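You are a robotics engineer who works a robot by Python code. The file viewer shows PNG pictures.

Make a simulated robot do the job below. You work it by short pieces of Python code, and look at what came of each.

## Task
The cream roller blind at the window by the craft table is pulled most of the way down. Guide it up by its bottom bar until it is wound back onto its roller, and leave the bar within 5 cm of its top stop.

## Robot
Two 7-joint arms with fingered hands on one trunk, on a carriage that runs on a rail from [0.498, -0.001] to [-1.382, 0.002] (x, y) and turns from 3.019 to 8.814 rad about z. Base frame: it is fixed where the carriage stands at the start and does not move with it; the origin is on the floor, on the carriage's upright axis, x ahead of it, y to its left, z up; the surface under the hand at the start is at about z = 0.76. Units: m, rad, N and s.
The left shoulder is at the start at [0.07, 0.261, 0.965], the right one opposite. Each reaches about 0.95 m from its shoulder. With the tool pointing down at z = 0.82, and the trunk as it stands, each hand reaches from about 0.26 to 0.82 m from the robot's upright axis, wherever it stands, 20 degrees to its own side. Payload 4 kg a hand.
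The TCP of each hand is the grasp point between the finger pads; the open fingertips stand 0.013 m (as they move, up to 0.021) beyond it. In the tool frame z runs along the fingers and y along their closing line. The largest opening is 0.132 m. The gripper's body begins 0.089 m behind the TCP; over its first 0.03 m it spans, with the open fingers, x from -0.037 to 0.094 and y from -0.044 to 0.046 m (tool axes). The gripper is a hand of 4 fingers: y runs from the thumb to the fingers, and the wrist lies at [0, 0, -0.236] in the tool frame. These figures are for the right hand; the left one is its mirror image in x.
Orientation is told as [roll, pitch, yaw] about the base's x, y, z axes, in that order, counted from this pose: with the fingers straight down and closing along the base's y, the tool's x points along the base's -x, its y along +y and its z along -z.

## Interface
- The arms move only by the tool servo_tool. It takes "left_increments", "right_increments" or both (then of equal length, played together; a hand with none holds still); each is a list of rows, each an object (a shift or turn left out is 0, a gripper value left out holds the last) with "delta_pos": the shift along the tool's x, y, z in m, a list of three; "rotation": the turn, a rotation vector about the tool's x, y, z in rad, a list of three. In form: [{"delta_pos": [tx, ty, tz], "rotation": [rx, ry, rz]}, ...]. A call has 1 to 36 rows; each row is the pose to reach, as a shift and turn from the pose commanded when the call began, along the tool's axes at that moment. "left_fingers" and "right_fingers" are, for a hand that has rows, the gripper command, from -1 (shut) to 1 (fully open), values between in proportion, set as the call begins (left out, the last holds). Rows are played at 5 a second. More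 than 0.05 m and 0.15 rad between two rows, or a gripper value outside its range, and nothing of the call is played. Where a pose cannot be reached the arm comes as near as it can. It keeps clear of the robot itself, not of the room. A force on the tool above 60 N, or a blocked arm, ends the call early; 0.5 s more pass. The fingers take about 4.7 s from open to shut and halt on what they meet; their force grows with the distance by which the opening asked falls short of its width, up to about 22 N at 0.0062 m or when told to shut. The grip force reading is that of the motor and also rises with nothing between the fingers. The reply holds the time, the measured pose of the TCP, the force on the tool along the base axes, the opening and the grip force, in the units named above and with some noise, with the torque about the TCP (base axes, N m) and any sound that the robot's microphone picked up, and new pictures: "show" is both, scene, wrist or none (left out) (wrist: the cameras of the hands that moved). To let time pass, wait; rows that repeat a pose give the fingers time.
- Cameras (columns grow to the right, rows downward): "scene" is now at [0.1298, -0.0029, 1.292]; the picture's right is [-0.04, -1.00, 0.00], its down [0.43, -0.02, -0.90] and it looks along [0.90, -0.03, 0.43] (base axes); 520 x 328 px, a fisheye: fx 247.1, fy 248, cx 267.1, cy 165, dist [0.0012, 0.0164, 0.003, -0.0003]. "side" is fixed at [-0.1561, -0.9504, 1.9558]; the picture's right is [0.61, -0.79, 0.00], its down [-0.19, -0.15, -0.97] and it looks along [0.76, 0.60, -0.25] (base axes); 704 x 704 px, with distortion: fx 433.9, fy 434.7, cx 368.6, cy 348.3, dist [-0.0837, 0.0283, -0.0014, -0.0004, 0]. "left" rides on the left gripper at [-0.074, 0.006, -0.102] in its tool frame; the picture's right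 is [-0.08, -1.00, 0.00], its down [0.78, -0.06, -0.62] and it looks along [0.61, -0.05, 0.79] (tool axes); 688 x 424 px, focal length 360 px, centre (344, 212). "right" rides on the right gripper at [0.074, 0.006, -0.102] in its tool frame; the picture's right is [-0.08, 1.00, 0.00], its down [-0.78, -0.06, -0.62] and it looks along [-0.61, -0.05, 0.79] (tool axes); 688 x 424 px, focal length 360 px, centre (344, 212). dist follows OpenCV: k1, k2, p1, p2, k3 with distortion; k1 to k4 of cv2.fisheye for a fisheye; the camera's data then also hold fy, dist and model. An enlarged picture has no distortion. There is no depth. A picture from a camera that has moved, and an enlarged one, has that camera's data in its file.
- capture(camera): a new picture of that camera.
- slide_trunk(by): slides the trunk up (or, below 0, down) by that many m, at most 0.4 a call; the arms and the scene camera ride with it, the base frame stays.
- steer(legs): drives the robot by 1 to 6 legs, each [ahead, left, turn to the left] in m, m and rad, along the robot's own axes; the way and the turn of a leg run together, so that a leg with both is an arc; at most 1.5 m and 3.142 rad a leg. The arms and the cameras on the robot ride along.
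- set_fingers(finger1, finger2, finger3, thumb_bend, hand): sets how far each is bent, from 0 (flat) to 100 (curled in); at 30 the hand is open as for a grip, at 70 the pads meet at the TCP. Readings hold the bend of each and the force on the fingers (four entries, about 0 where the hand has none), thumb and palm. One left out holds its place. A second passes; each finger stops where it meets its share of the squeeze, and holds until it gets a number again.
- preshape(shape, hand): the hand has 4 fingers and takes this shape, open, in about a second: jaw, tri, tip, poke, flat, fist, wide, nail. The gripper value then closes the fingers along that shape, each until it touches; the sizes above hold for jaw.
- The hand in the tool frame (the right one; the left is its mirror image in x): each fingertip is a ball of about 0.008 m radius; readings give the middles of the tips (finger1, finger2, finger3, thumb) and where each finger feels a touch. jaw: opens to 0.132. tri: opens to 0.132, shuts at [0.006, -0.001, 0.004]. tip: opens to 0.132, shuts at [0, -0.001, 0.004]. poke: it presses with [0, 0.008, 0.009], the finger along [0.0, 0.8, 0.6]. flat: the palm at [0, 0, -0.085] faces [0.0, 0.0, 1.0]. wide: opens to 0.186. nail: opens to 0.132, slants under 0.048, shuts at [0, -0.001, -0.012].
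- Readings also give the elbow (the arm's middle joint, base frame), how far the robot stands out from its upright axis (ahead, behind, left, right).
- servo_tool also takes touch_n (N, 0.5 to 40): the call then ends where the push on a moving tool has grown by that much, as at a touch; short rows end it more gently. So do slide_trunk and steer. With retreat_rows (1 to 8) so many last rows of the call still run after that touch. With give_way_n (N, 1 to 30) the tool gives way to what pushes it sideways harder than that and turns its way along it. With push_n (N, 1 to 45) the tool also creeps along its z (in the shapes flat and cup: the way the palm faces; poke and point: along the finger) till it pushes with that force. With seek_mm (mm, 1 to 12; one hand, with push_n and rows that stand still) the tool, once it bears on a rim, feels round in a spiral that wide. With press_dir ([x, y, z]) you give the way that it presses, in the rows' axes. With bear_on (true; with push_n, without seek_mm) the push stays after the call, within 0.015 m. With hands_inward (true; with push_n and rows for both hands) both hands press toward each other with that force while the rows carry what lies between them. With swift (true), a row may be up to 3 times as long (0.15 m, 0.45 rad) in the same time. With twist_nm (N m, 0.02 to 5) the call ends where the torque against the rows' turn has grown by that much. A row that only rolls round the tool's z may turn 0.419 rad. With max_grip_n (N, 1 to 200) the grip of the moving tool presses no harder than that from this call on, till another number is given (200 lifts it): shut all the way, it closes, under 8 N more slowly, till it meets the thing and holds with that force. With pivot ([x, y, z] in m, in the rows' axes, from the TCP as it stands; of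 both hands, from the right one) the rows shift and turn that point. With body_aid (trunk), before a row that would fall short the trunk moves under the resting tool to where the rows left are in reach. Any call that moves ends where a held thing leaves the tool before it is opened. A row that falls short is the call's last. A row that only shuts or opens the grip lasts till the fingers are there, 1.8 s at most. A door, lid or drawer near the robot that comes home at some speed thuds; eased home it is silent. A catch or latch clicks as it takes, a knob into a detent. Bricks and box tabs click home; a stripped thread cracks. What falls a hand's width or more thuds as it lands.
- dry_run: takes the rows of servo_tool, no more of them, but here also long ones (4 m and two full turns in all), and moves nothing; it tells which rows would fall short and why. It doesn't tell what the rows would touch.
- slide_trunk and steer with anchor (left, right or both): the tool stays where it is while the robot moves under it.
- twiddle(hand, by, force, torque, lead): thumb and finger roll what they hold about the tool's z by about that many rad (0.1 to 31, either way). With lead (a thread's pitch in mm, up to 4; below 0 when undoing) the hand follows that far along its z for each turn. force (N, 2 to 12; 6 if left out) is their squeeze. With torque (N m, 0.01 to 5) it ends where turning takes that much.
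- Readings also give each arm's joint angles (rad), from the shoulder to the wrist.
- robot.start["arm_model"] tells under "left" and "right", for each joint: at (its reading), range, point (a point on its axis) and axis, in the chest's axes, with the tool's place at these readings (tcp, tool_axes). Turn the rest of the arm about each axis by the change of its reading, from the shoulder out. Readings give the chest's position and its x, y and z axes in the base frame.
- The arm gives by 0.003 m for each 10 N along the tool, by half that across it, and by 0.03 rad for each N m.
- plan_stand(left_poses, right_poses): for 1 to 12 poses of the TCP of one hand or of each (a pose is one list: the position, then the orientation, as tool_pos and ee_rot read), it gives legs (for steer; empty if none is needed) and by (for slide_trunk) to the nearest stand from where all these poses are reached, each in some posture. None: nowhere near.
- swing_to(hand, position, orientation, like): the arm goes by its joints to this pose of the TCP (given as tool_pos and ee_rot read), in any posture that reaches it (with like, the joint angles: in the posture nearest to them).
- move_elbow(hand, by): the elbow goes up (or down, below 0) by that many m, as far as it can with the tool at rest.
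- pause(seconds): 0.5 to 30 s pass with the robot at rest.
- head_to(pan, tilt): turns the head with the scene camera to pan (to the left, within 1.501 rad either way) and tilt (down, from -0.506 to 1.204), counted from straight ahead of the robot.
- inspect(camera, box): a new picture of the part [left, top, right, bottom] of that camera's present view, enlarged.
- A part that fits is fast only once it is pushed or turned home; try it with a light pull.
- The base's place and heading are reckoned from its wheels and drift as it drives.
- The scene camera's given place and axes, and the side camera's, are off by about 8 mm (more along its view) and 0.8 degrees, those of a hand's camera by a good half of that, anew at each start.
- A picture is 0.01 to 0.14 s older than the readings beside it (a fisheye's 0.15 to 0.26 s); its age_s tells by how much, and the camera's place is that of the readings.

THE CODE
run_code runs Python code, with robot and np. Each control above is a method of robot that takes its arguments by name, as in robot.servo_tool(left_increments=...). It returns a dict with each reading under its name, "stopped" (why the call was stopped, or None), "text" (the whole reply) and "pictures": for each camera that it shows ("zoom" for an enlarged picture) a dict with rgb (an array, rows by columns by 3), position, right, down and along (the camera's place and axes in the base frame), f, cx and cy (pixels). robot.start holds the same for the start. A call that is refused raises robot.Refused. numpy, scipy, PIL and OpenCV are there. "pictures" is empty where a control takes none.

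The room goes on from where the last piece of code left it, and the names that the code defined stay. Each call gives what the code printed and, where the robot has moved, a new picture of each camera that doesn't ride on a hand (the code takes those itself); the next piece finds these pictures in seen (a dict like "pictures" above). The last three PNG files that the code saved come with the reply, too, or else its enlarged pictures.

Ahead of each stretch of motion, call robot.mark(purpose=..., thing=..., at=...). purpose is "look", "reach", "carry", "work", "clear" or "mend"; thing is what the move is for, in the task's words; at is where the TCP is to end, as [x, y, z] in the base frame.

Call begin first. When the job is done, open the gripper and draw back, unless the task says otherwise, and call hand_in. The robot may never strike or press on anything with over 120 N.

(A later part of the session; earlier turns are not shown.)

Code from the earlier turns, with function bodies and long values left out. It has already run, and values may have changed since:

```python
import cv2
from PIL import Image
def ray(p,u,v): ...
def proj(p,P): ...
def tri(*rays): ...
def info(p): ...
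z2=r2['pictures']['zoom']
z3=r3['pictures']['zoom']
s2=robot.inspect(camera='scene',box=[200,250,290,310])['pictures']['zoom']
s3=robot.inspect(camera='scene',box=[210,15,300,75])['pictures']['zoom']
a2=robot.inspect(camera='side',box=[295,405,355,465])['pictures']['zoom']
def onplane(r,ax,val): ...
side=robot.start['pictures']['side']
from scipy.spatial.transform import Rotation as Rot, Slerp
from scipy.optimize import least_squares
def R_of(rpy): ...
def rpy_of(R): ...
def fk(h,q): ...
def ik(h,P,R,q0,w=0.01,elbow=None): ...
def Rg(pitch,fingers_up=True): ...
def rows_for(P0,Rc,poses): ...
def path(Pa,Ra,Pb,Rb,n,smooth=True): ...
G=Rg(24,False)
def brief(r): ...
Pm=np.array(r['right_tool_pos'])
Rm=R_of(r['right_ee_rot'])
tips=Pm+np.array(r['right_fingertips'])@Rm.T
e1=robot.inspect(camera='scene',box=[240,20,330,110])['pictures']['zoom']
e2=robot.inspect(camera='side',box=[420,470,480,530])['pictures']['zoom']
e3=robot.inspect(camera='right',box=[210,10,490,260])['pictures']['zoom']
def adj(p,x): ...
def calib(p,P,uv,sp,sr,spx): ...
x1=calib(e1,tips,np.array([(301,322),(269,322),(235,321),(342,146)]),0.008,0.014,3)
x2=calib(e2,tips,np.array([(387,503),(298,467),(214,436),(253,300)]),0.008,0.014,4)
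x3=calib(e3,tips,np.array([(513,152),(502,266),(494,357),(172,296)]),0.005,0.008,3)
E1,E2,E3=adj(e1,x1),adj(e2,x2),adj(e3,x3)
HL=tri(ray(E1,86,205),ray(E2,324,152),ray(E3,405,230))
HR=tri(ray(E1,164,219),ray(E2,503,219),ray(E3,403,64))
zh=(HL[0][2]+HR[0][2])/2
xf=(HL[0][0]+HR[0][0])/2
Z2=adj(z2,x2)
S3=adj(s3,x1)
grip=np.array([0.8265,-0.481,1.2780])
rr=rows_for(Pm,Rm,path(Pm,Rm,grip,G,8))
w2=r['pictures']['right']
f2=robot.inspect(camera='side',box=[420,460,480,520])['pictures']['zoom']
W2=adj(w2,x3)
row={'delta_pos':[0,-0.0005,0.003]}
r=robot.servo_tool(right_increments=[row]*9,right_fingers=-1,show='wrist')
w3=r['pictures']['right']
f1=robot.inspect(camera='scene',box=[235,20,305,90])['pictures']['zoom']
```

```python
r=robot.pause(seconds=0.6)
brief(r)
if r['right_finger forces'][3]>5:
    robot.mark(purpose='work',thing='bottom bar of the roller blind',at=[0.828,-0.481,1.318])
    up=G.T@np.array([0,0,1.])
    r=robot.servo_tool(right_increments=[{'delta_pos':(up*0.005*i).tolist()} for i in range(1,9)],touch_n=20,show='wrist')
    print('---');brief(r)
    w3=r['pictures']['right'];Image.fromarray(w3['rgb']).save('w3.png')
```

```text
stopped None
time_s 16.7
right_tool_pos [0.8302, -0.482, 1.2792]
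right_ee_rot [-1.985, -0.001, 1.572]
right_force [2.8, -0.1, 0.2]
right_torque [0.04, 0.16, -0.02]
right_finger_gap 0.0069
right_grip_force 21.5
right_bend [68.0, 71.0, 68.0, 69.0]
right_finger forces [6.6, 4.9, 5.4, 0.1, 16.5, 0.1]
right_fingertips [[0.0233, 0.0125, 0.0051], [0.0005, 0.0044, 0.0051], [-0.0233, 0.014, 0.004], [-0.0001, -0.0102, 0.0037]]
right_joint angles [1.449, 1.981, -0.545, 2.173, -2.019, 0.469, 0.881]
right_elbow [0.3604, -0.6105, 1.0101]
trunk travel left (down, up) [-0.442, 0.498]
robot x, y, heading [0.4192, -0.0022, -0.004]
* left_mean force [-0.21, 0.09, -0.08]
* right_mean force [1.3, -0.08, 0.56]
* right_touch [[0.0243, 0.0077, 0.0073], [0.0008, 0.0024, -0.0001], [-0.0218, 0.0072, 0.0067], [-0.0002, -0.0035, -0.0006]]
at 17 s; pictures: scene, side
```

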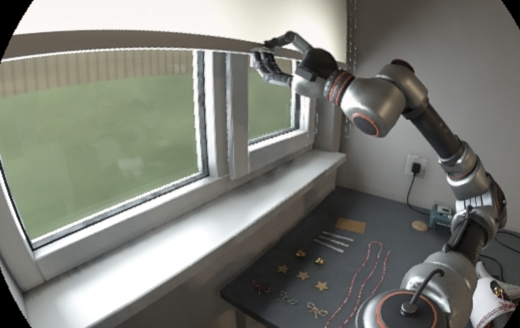

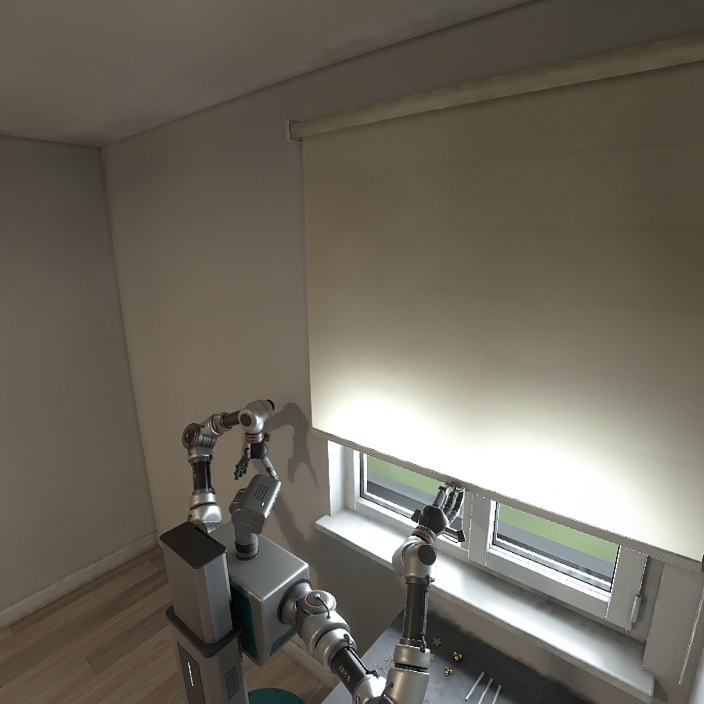

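```python
robot.mark(purpose='work',thing='bottom bar of the roller blind',at=[0.829,-0.481,1.319])
up=G.T@np.array([0,0,1.])
r=robot.servo_tool(right_increments=[{'delta_pos':(up*0.005*i).tolist()} for i in range(1,9)],touch_n=20,show='wrist')
brief(r)
w3=r['pictures']['right'];Image.fromarray(w3['rgb']).save('w3.png')
f1=robot.inspect(camera='scene',box=[225,0,315,90])['pictures']['zoom'];Image.fromarray(f1['rgb']).save('f1.png')
```

```text
stopped None
time_s 18.6
right_tool_pos [0.8297, -0.4817, 1.3173]
right_ee_rot [-1.982, -0.002, 1.573]
right_force [1.3, 1.6, -1.2]
right_torque [0.07, 0.16, 0.01]
right_finger_gap 0.0066
right_grip_force 21.8
right_bend [67.0, 71.0, 68.0, 69.0]
right_finger forces [7.5, 4.9, 6.7, 0.0, 17.1, 0.1]
right_fingertips [[0.0234, 0.0129, 0.0057], [0.0005, 0.0044, 0.0051], [-0.0233, 0.014, 0.004], [-0.0002, -0.0098, 0.0024]]
right_joint angles [1.318, 1.922, -0.351, 2.072, -1.895, 0.532, 0.754]
right_elbow [0.3857, -0.6153, 1.0241]
trunk travel left (down, up) [-0.442, 0.498]
robot x, y, heading [0.4191, -0.0022, -0.004]
* right_touch [[0.0238, 0.0074, 0.007], [0.0001, 0.0023, -0.0006], [-0.0211, 0.0081, 0.0054], [0.0006, -0.0042, -0.0003]]
* right joints allow a turn about the tool's z of [2.269, -5.061]
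at 19 s; pictures: scene, side, w3.png, f1.png
```

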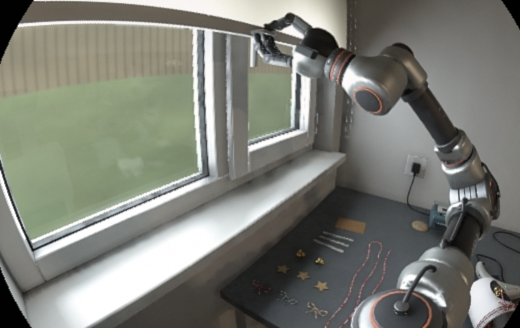

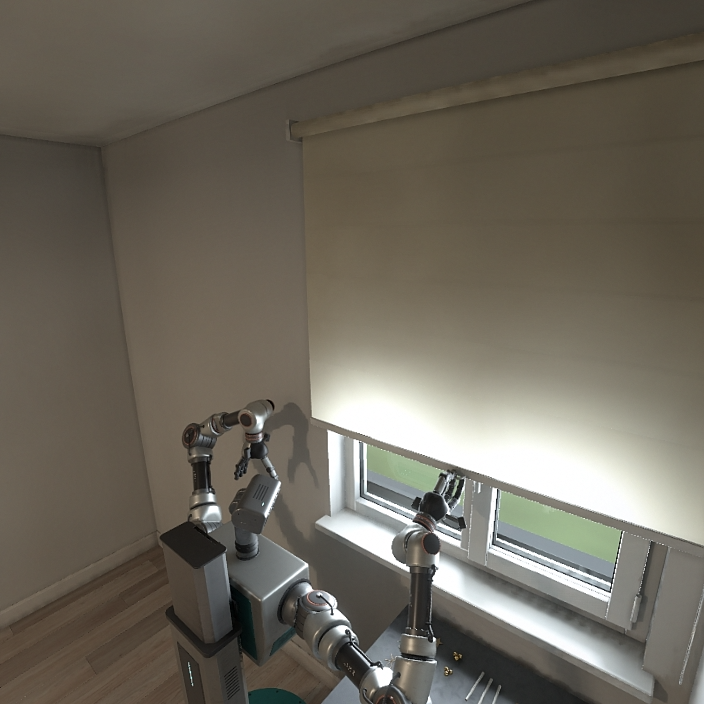

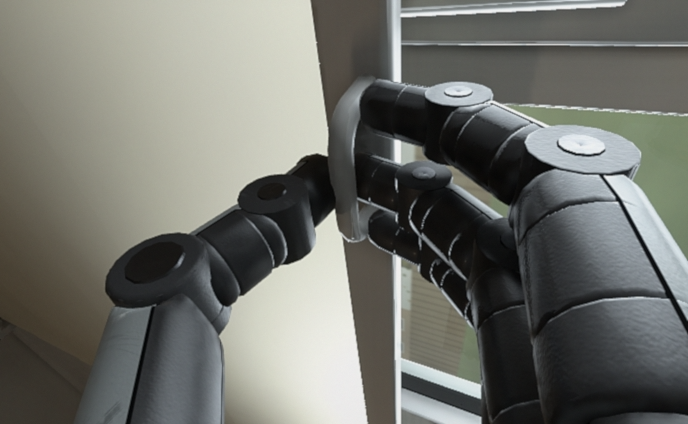

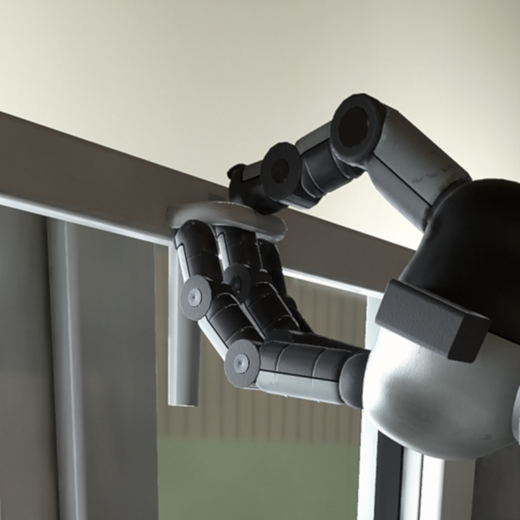

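```python
robot.mark(purpose='work',thing='bottom bar of the roller blind',at=[0.829,-0.481,1.812])
r=robot.slide_trunk(by=0.4)
brief(r)
if r['stopped'] is None and r['right_finger forces'][4]>5 and np.linalg.norm(r['right_force'])<15:
    r=robot.slide_trunk(by=float(min(0.4,r['trunk travel left (down, up)'][1]-0.002)))
    print('---');brief(r)
w3=robot.capture(camera='right')['pictures']['right'];Image.fromarray(w3['rgb']).save('w3.png')
```

```text
stopped None
time_s 24.1
right_tool_pos [0.8289, -0.4812, 1.7173]
right_ee_rot [-1.982, -0.002, 1.573]
right_force [0.2, 1.6, -1.5]
right_torque [-0.02, 0.18, 0.06]
right_finger_gap 0.0058
right_grip_force 22.4
right_bend [67.0, 71.0, 67.0, 69.0]
right_finger forces [7.4, 5.3, 7.6, 0.1, 17.8, 0.0]
right_fingertips [[0.0234, 0.0129, 0.0057], [0.0005, 0.0044, 0.0051], [-0.0227, 0.0134, 0.0054], [-0.0002, -0.0098, 0.0024]]
right_joint angles [1.316, 1.925, -0.354, 2.072, -1.894, 0.527, 0.754]
right_elbow [0.3839, -0.6158, 1.425]
trunk travel left (down, up) [-0.842, 0.098]
robot x, y, heading [0.4191, -0.0022, -0.004]
* right_touch [[0.0241, 0.0078, 0.0076], [-0.0001, 0.0029, 0.0002], [-0.0218, 0.008, 0.0068], [0.0, -0.0037, -0.001]]
---
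stopped None
time_s 25.9
right_tool_pos [0.829, -0.4829, 1.8144]
right_ee_rot [-1.983, -0.002, 1.575]
right_force [0.6, 1.7, -0.3]
right_torque [0.0, 0.2, 0.06]
right_finger_gap 0.0057
right_grip_force 21.9
right_bend [67.0, 71.0, 67.0, 69.0]
right_finger forces [7.2, 5.2, 7.7, 0.0, 18.2, 0.0]
right_fingertips [[0.0234, 0.0129, 0.0057], [0.0005, 0.0044, 0.0051], [-0.0227, 0.0134, 0.0054], [-0.0001, -0.0099, 0.0037]]
right_joint angles [1.312, 1.923, -0.347, 2.07, -1.892, 0.529, 0.75]
right_elbow [0.383, -0.6141, 1.5176]
trunk travel left (down, up) [-0.938, 0.002]
robot x, y, heading [0.4191, -0.0022, -0.004]
* right_touch [[0.0236, 0.0082, 0.0065], [-0.0002, 0.0018, 0.0001], [-0.0227, 0.0083, 0.0069], [-0.0004, -0.0037, -0.0013]]
at 26 s; pictures: scene, side, w3.png
```

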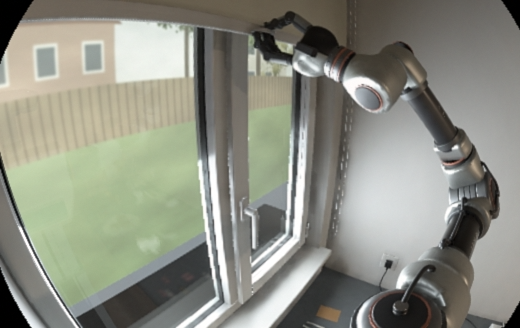

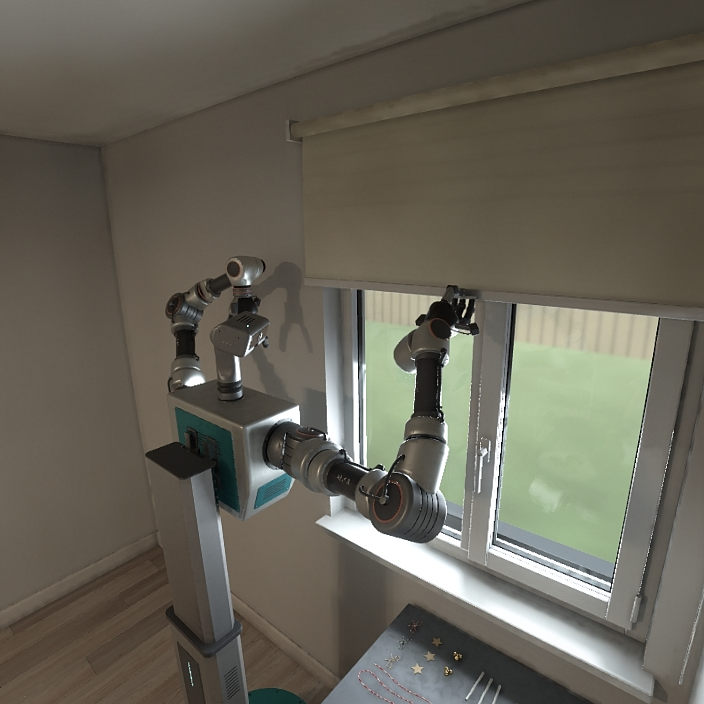

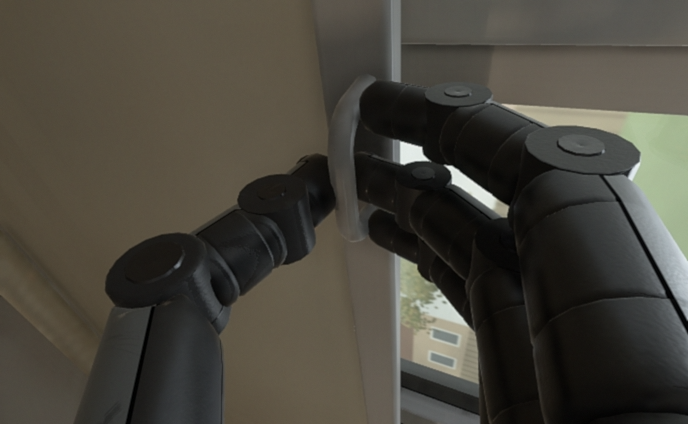

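```python
Pc=np.array([0.829,-0.482,1.814]);Rcmd=G
G2=Rg(34,False)
mid=Pc+[0,0,0.32]
ps=path(Pc,Rcmd,mid,G2,18)
ext=[(np.array([0.829,-0.482,z]),G2) for z in (2.18,2.2,2.21,2.22,2.23,2.24,2.25,2.26)]
print(robot.dry_run(right_increments=rows_for(Pc,Rcmd,ps+ext))['text'])
d=robot.dry_run(right_increments=rows_for(Pc,Rcmd,ps+ext[:5]))
if 'fall short' not in d['text']:
    robot.mark(purpose='work',thing='bottom bar of the roller blind',at=mid.tolist())
    r=robot.servo_tool(right_increments=rows_for(Pc,Rcmd,ps),show='wrist')
    brief(r)
    w4=r['pictures']['right'];Image.fromarray(w4['rgb']).save('w4.png')
    u,v=proj(side,r['right_tool_pos'])[0]
    g1=robot.inspect(camera='side',box=[int(u-60),int(v-80),int(u+60),int(v+40)])['pictures']['zoom'];Image.fromarray(g1['rgb']).save('g1.png')
```

```text
right hand would fall short: row 26 (row 26: joint 5 at its end (1 is at the shoulder); short by 0.011 m and 0.0 rad; another posture of the arm reaches the last pose; with body_aid the robot looks for a place from which the rows are in reach)
right fingertips at the last pose, as now bent (base frame): [[0.841, -0.504, 2.252], [0.837, -0.481, 2.259], [0.841, -0.458, 2.252], [0.827, -0.481, 2.27]]
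stopped stopped in row 16 (right hand): the force on the tool passed its limit at 67 N (the readings are from after the stop); the commanded pose is now the measured one
time_s 30.0
right_tool_pos [0.8273, -0.4793, 2.059]
right_ee_rot [-2.061, -0.005, 1.578]
right_force [-3.1, -2.5, -4.4]
right_torque [0.04, 0.31, 0.02]
right_finger_gap 0.0085
right_grip_force 22.2
right_bend [63.0, 69.0, 63.0, 70.0]
right_finger forces [11.8, 11.5, 11.4, 0.1, 18.6, 0.1]
right_fingertips [[0.0224, 0.0196, 0.006], [-0.0009, 0.008, 0.0059], [-0.0221, 0.0192, 0.0059], [0.0004, -0.006, 0.0001]]
right_joint angles [0.379, 2.19, 0.546, 1.358, -1.279, 0.476, 0.272]
right_elbow [0.4294, -0.5571, 1.6849]
trunk travel left (down, up) [-0.936, 0.004]
robot x, y, heading [0.4192, -0.0022, -0.004]
* right_touch [[0.0243, 0.0152, 0.009], [0.0002, 0.0066, 0.0004], [-0.0239, 0.0147, 0.0083], [-0.0003, 0.0013, -0.0006]]
* right joints allow a turn about the tool's z of [5.061, -3.316]
* stops so far 1, the hardest at 67 N
* stopped in row 16 (right hand) the force on the tool passed its limit at 67 N (the readings are from after the stop); the commanded pose is now the measured one
at 30 s; hardest force stop 67 N; pictures: scene, side, w4.png, g1.png
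```

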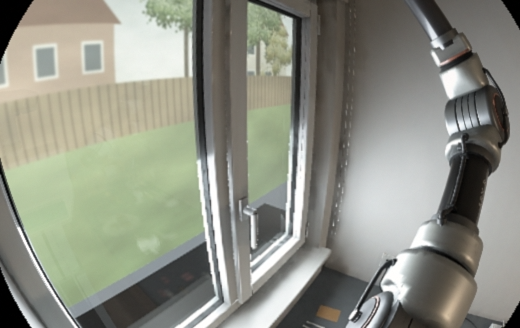

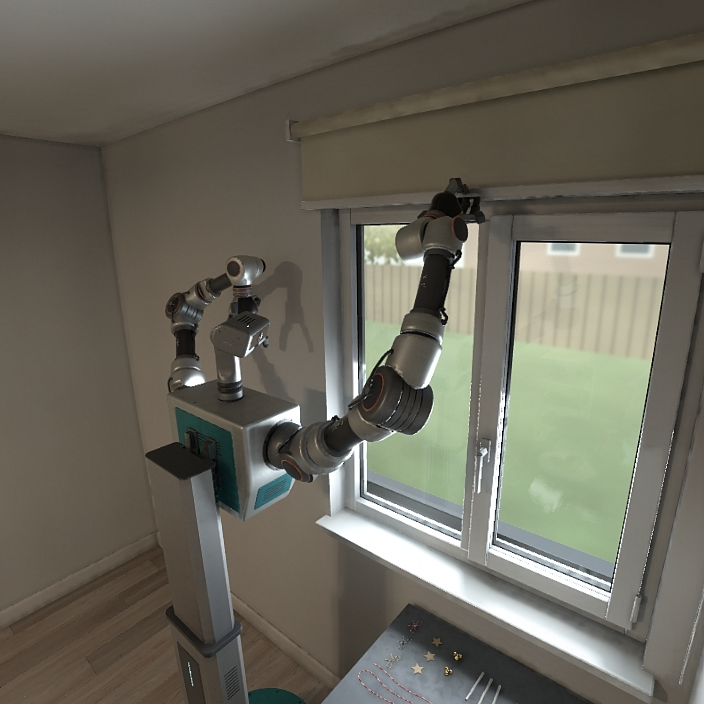

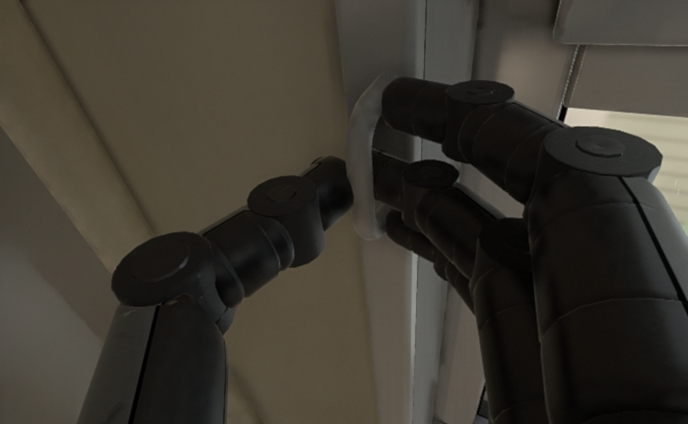

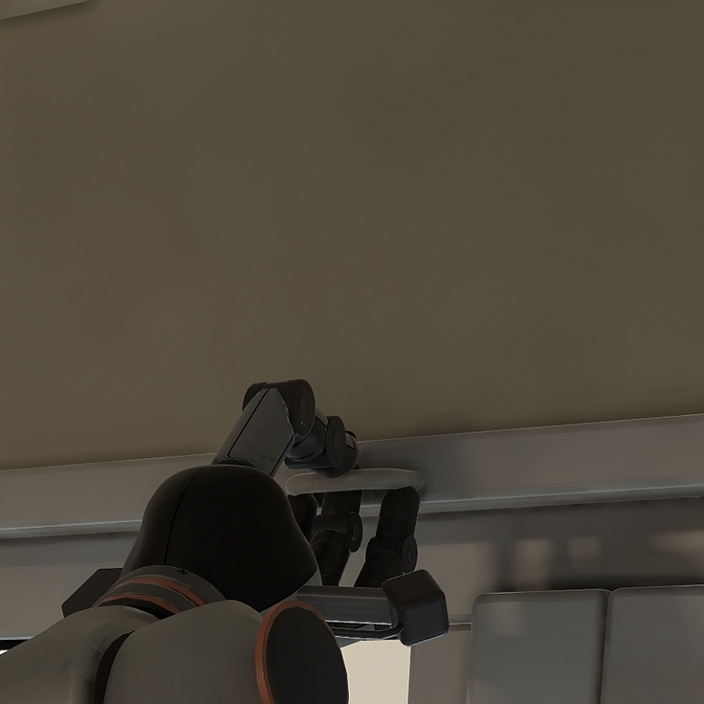

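```python
print(r['text'])
def bright(p,name,g=0.6):
    Image.fromarray((255*(p['rgb']/255.)**g).astype(np.uint8)).save(name)
k1=robot.inspect(camera='side',box=[270,110,390,230])['pictures']['zoom'];bright(k1,'k1.png')
k2=robot.inspect(camera='side',box=[504,20,704,240])['pictures']['zoom'];bright(k2,'k2.png')
rc=robot.capture(camera='right');k3=rc['pictures']['right'];bright(k3,'k3.png')
print(rc['text'])
```

```text
time_s: 30.0
left_tool_pos: [0.6773, 0.1975, 1.6336]
left_ee_rot: [0.001, -0.001, 0.294]
left_force: [-0.1, 0.1, -0.2]
left_torque: [0.01, -0.01, -0.04]
left_finger_gap: 0.1321
left_grip_force: 0.0
left_shape: jaw
left_bend: [30.0, 30.0, 30.0, 30.0]
left_finger forces: [0.0, 0.1, 0.0, 0.0, 0.0, 0.0]
left_fingertips: [[-0.0226, 0.0737, 0.0044], [-0.0003, 0.0743, 0.0056], [0.0237, 0.0735, 0.0038], [0.0, -0.0759, 0.0036]]
left_joint angles: [2.628, 0.756, -1.616, 1.831, -0.595, 1.976, -0.002]
left_elbow: [0.639, 0.492, 1.7158]
right_tool_pos: [0.8273, -0.4793, 2.059]
right_ee_rot: [-2.061, -0.005, 1.578]
right_force: [-3.1, -2.5, -4.4]
right_torque: [0.04, 0.31, 0.02]
right_finger_gap: 0.0085
right_grip_force: 22.2
right_shape: jaw
right_bend: [63.0, 69.0, 63.0, 70.0]
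right_finger forces: [11.8, 11.5, 11.4, 0.1, 18.6, 0.1]
right_fingertips: [[0.0224, 0.0196, 0.006], [-0.0009, 0.008, 0.0059], [-0.0221, 0.0192, 0.0059], [0.0004, -0.006, 0.0001]]
right_touch: [[0.0243, 0.0152, 0.009], [0.0002, 0.0066, 0.0004], [-0.0239, 0.0147, 0.0083], [-0.0003, 0.0013, -0.0006]]
right_joint angles: [0.379, 2.19, 0.546, 1.358, -1.279, 0.476, 0.272]
right_elbow: [0.4294, -0.5571, 1.6849]
right joints allow a turn about the tool's z of: [5.061, -3.316]
trunk travel left (down, up): [-0.936, 0.004]
robot x, y, heading: [0.4192, -0.0022, -0.004]
stands out: [0.43, 2.014, 0.562, 0.635]
chest position: [0.422, -0.0022, 1.4597]
chest axes: [[1.0, -0.0009, 0.0003], [0.0009, 1.0, 0.001], [-0.0003, -0.001, 1.0]]
head pan, tilt: [-0.949, 0.351]
stops so far: 1, the hardest at 67 N
stopped in row 16 (right hand): the force on the tool passed its limit at 67 N (the readings are from after the stop); the commanded pose is now the measured one
taken
at 30 s; pictures: k1.png, k2.png, k3.png
```

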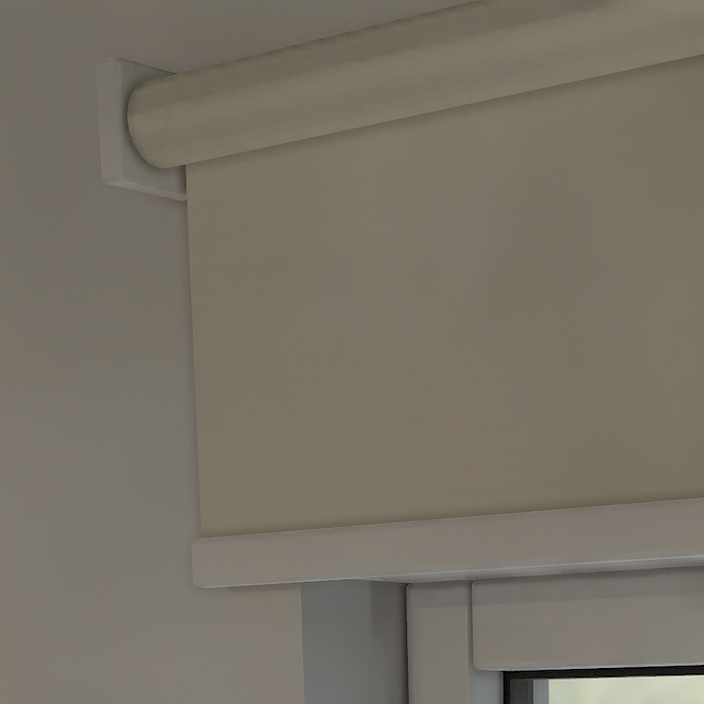

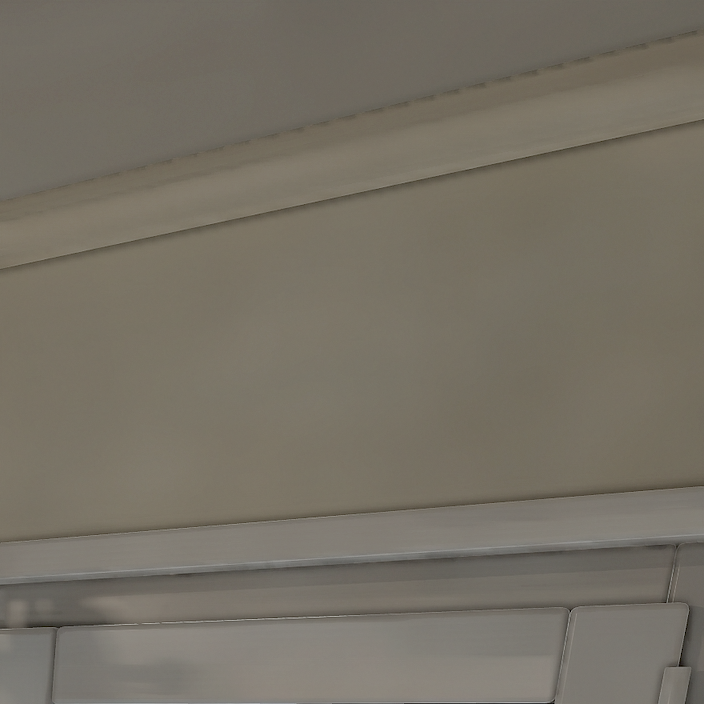

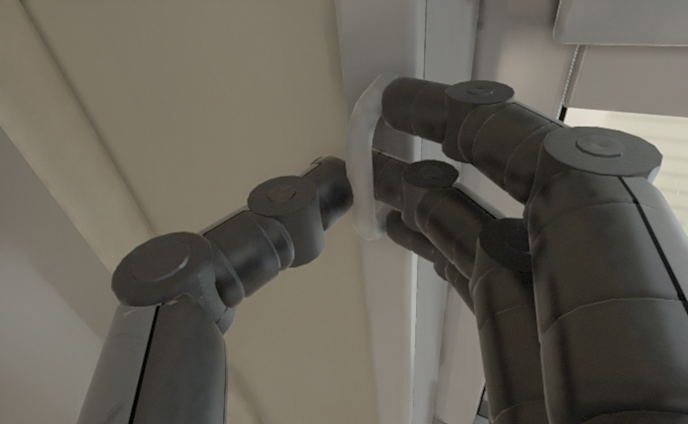

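```python
K1=adj(k1,x2);K2=adj(k2,x2)
print('bar left bottom/top',onplane(ray(K1,195,586),0,0.85),onplane(ray(K1,194,539),0,0.85))
print('at the start',onplane(ray(adj(a2,x2),191,338),0,0.85))
print('bar right bottom/top',onplane(ray(K2,690,538),0,0.85),onplane(ray(K2,690,487),0,0.85))
rev=onplane(ray(K1,302,620),0,0.866);print('reveal',rev,'head',onplane(ray(K1,407,583),1,rev[1]))
print('roller axis',onplane(ray(K1,160,121),0,0.835))
print('first crease at start',onplane(ray(S3,200,405),0,0.855),onplane(ray(Z2,247,650),0,0.855))
print([round(p[0][2],3) for p in ps])
a=side['rgb'][20:480,290:704].astype(float).mean(2);a=a-cv2.GaussianBlur(a,(0,0),8)
b=seen['side']['rgb'][20:480,290:704].astype(float).mean(2);b=b-cv2.GaussianBlur(b,(0,0),8)
Image.fromarray(np.clip(128+25*cv2.GaussianBlur(np.hstack([a,b]),(0,0),1),0,255).astype(np.uint8)).save('cloth.png')
```

```text
bar left bottom/top [0.85   0.1034 2.045 ] [0.85   0.1028 2.0701]
at the start [0.85   0.0954 1.2714]
bar right bottom/top [ 0.85   -0.9537  2.0462] [ 0.85   -0.9493  2.0743]
reveal [0.866  0.0363 2.0253] head [0.9538 0.0363 2.0494]
roller axis [0.835  0.1017 2.2812]
first crease at start [0.855  0.1028 2.1303] [0.855  0.0962 2.1281]
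[np.float64(1.824), np.float64(1.837), np.float64(1.853), np.float64(1.87), np.float64(1.889), np.float64(1.909), np.float64(1.93), np.float64(1.952), np.float64(1.974), np.float64(1.996), np.float64(2.018), np.float64(2.039), np.float64(2.059), np.float64(2.078), np.float64(2.095), np.float64(2.111), np.float64(2.124), np.float64(2.134)]
at 30 s; pictures: cloth.png
```

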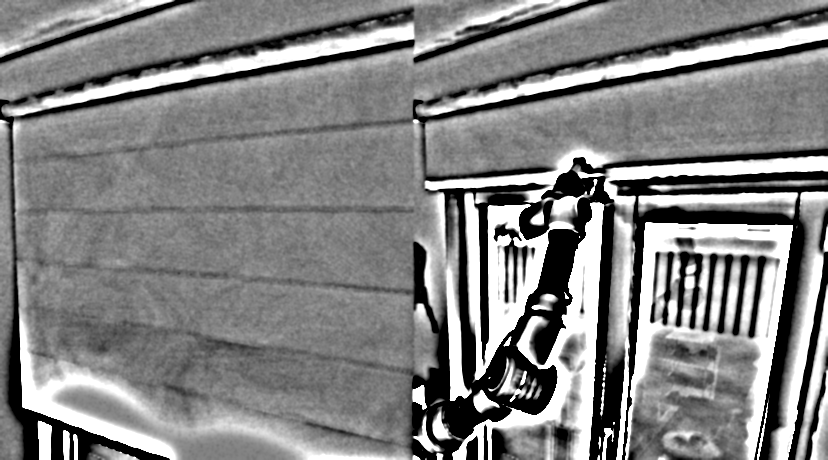

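```python
Pc=np.array(r['right_tool_pos']);Rc2=R_of(r['right_ee_rot'])
end=Pc+Rc2@np.array([0,0.003,-0.14])
robot.mark(purpose='clear',thing='bottom bar of the roller blind',at=end.tolist())
print(robot.dry_run(right_increments=rows_for(Pc,Rc2,path(Pc,Rc2,end,Rc2,10)))['text'])
r=robot.servo_tool(right_increments=[{'delta_pos':[0,min(0.003,0.001*i),0]} for i in range(1,7)],right_fingers=-0.3)
brief(r)
if r['stopped'] is None and r['right_finger_gap']>0.028 and max(r['right_finger forces'])<1:
    s=np.arange(1,11)/10;s=0.5*s+0.5*(3*s**2-2*s**3)
    r=robot.servo_tool(right_increments=[{'delta_pos':[0,0,-0.14*float(t)]} for t in s],right_fingers=0.4,show='wrist')
    print('---');brief(r)
w5=robot.capture(camera='right')['pictures']['right'];bright(w5,'w5.png')
k4=robot.inspect(camera='side',box=[270,110,390,230])['pictures']['zoom'];bright(k4,'k4.png')
```

```text
every row is in reach
right fingertips at the last pose, as now bent (base frame): [[0.72, -0.502, 1.974], [0.715, -0.479, 1.984], [0.72, -0.456, 1.974], [0.703, -0.479, 1.993]]
stopped None
time_s 31.7
right_tool_pos [0.8284, -0.4796, 2.0551]
right_ee_rot [-2.071, -0.006, 1.577]
right_force [-0.8, 0.3, -0.2]
right_torque [0.03, -0.02, 0.03]
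right_finger_gap 0.0468
right_grip_force 0.0
right_bend [56.0, 56.0, 56.0, 56.0]
right_finger forces [0.0, 0.1, 0.1, 0.0, 0.0, 0.0]
right_fingertips [[0.0229, 0.032, 0.0054], [0.0, 0.0308, 0.0054], [-0.0227, 0.0311, 0.0047], [0.0001, -0.0321, 0.0032]]
right_joint angles [0.387, 2.185, 0.532, 1.375, -1.302, 0.456, 0.295]
right_elbow [0.4291, -0.556, 1.6817]
trunk travel left (down, up) [-0.936, 0.004]
robot x, y, heading [0.4191, -0.0022, -0.004]
* left_mean force [0.02, 0.09, -0.01]
* right_mean force [-0.34, -0.01, -0.16]
* right joints allow a turn about the tool's z of [5.061, -3.316]
* stops so far 1, the hardest at 67 N
---
stopped None
time_s 34.9
right_tool_pos [0.7062, -0.4793, 1.9884]
right_ee_rot [-2.071, -0.006, 1.577]
right_force [-0.1, 0.4, 0.3]
right_torque [-0.03, 0.03, 0.04]
right_finger_gap 0.0894
right_grip_force 0.1
right_bend [42.0, 42.0, 42.0, 43.0]
right_finger forces [0.1, 0.1, 0.0, 0.0, 0.0, 0.1]
right_fingertips [[0.0225, 0.0544, 0.0056], [0.0004, 0.0541, 0.0048], [-0.0229, 0.0538, 0.0048], [-0.0001, -0.0563, 0.0033]]
right_joint angles [0.869, 1.99, 0.419, 1.67, -1.454, 0.754, 0.386]
right_elbow [0.3847, -0.5977, 1.588]
trunk travel left (down, up) [-0.936, 0.004]
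robot x, y, heading [0.4191, -0.0022, -0.004]
* right joints allow a turn about the tool's z of [5.236, -3.316]
* stops so far 1, the hardest at 67 N
at 35 s; pictures: scene, side, w5.png, k4.png
```

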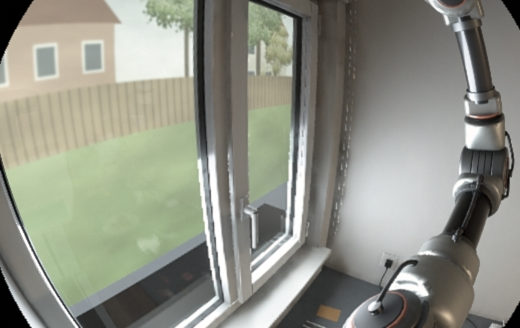

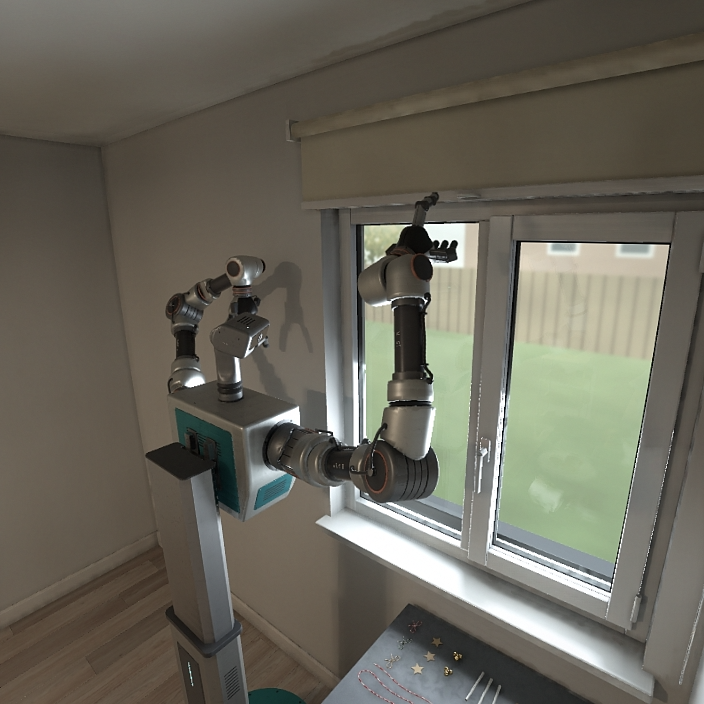

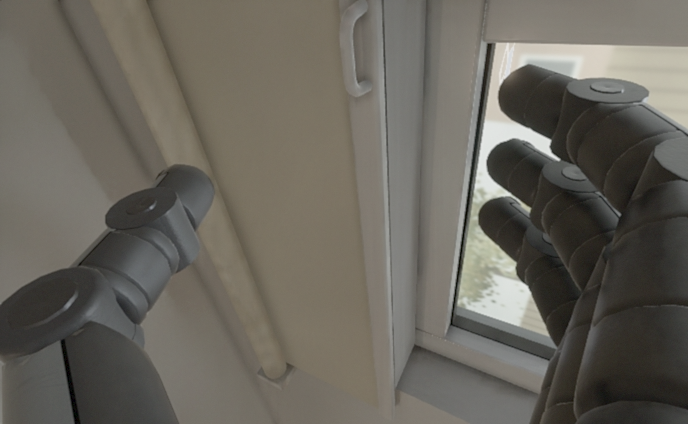

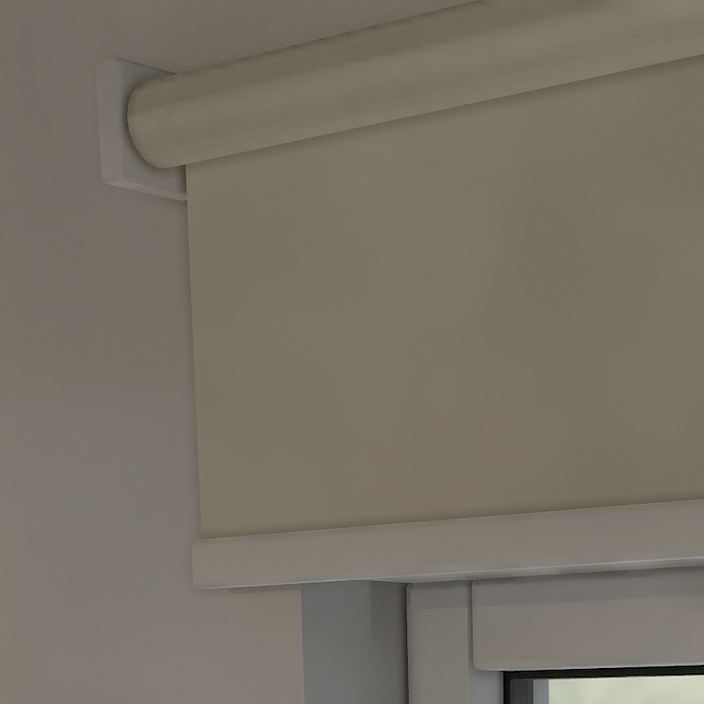

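```python
import time
time.sleep(3)
k5=robot.inspect(camera='side',box=[270,110,390,230])['pictures']['zoom']
def edge(p):
    a=p['rgb'][490:570,300:330].astype(float);c=(a[...,2]/a[...,0]).mean(1);return 490+int(np.argmax(np.diff(cv2.GaussianBlur(c[:,None],(0,0),1.5)[:,0])))
for k in (k1,k4,k5): print(edge(k),onplane(ray(K1,315,edge(k)),0,0.85))
t=robot.inspect(camera='side',box=[290,380,704,704])['pictures']['zoom']
Image.fromarray(np.hstack([z3['rgb'],t['rgb']])).save('t.png')
l=robot.capture(camera='left')['pictures']['left'];Image.fromarray(l['rgb']).save('l.png')
```

```text
528 [0.85   0.0094 2.0711]
529 [0.85   0.0094 2.0706]
530 [0.85   0.0095 2.0701]
at 35 s; pictures: t.png, l.png
```

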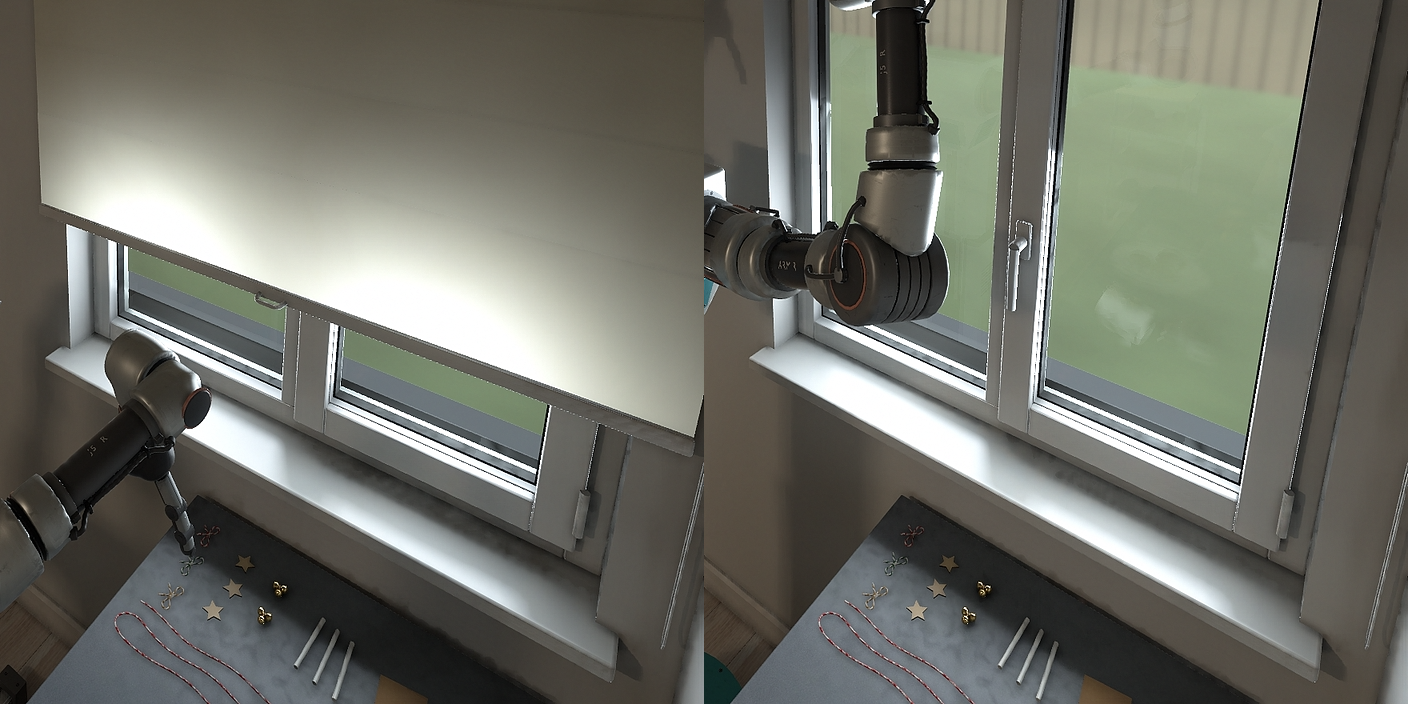

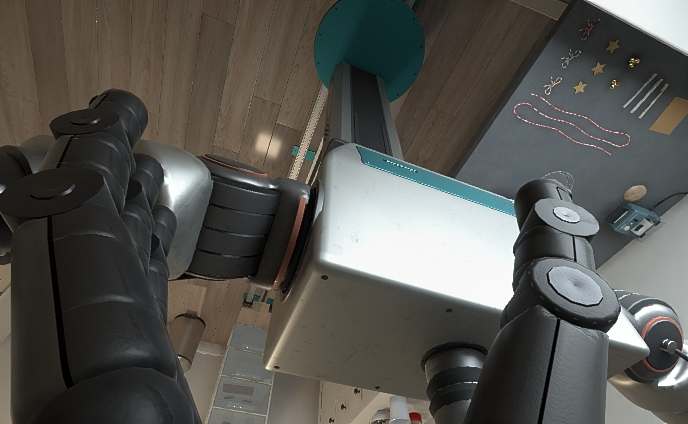

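Request:
hand_in()

```text
Handed in.
```

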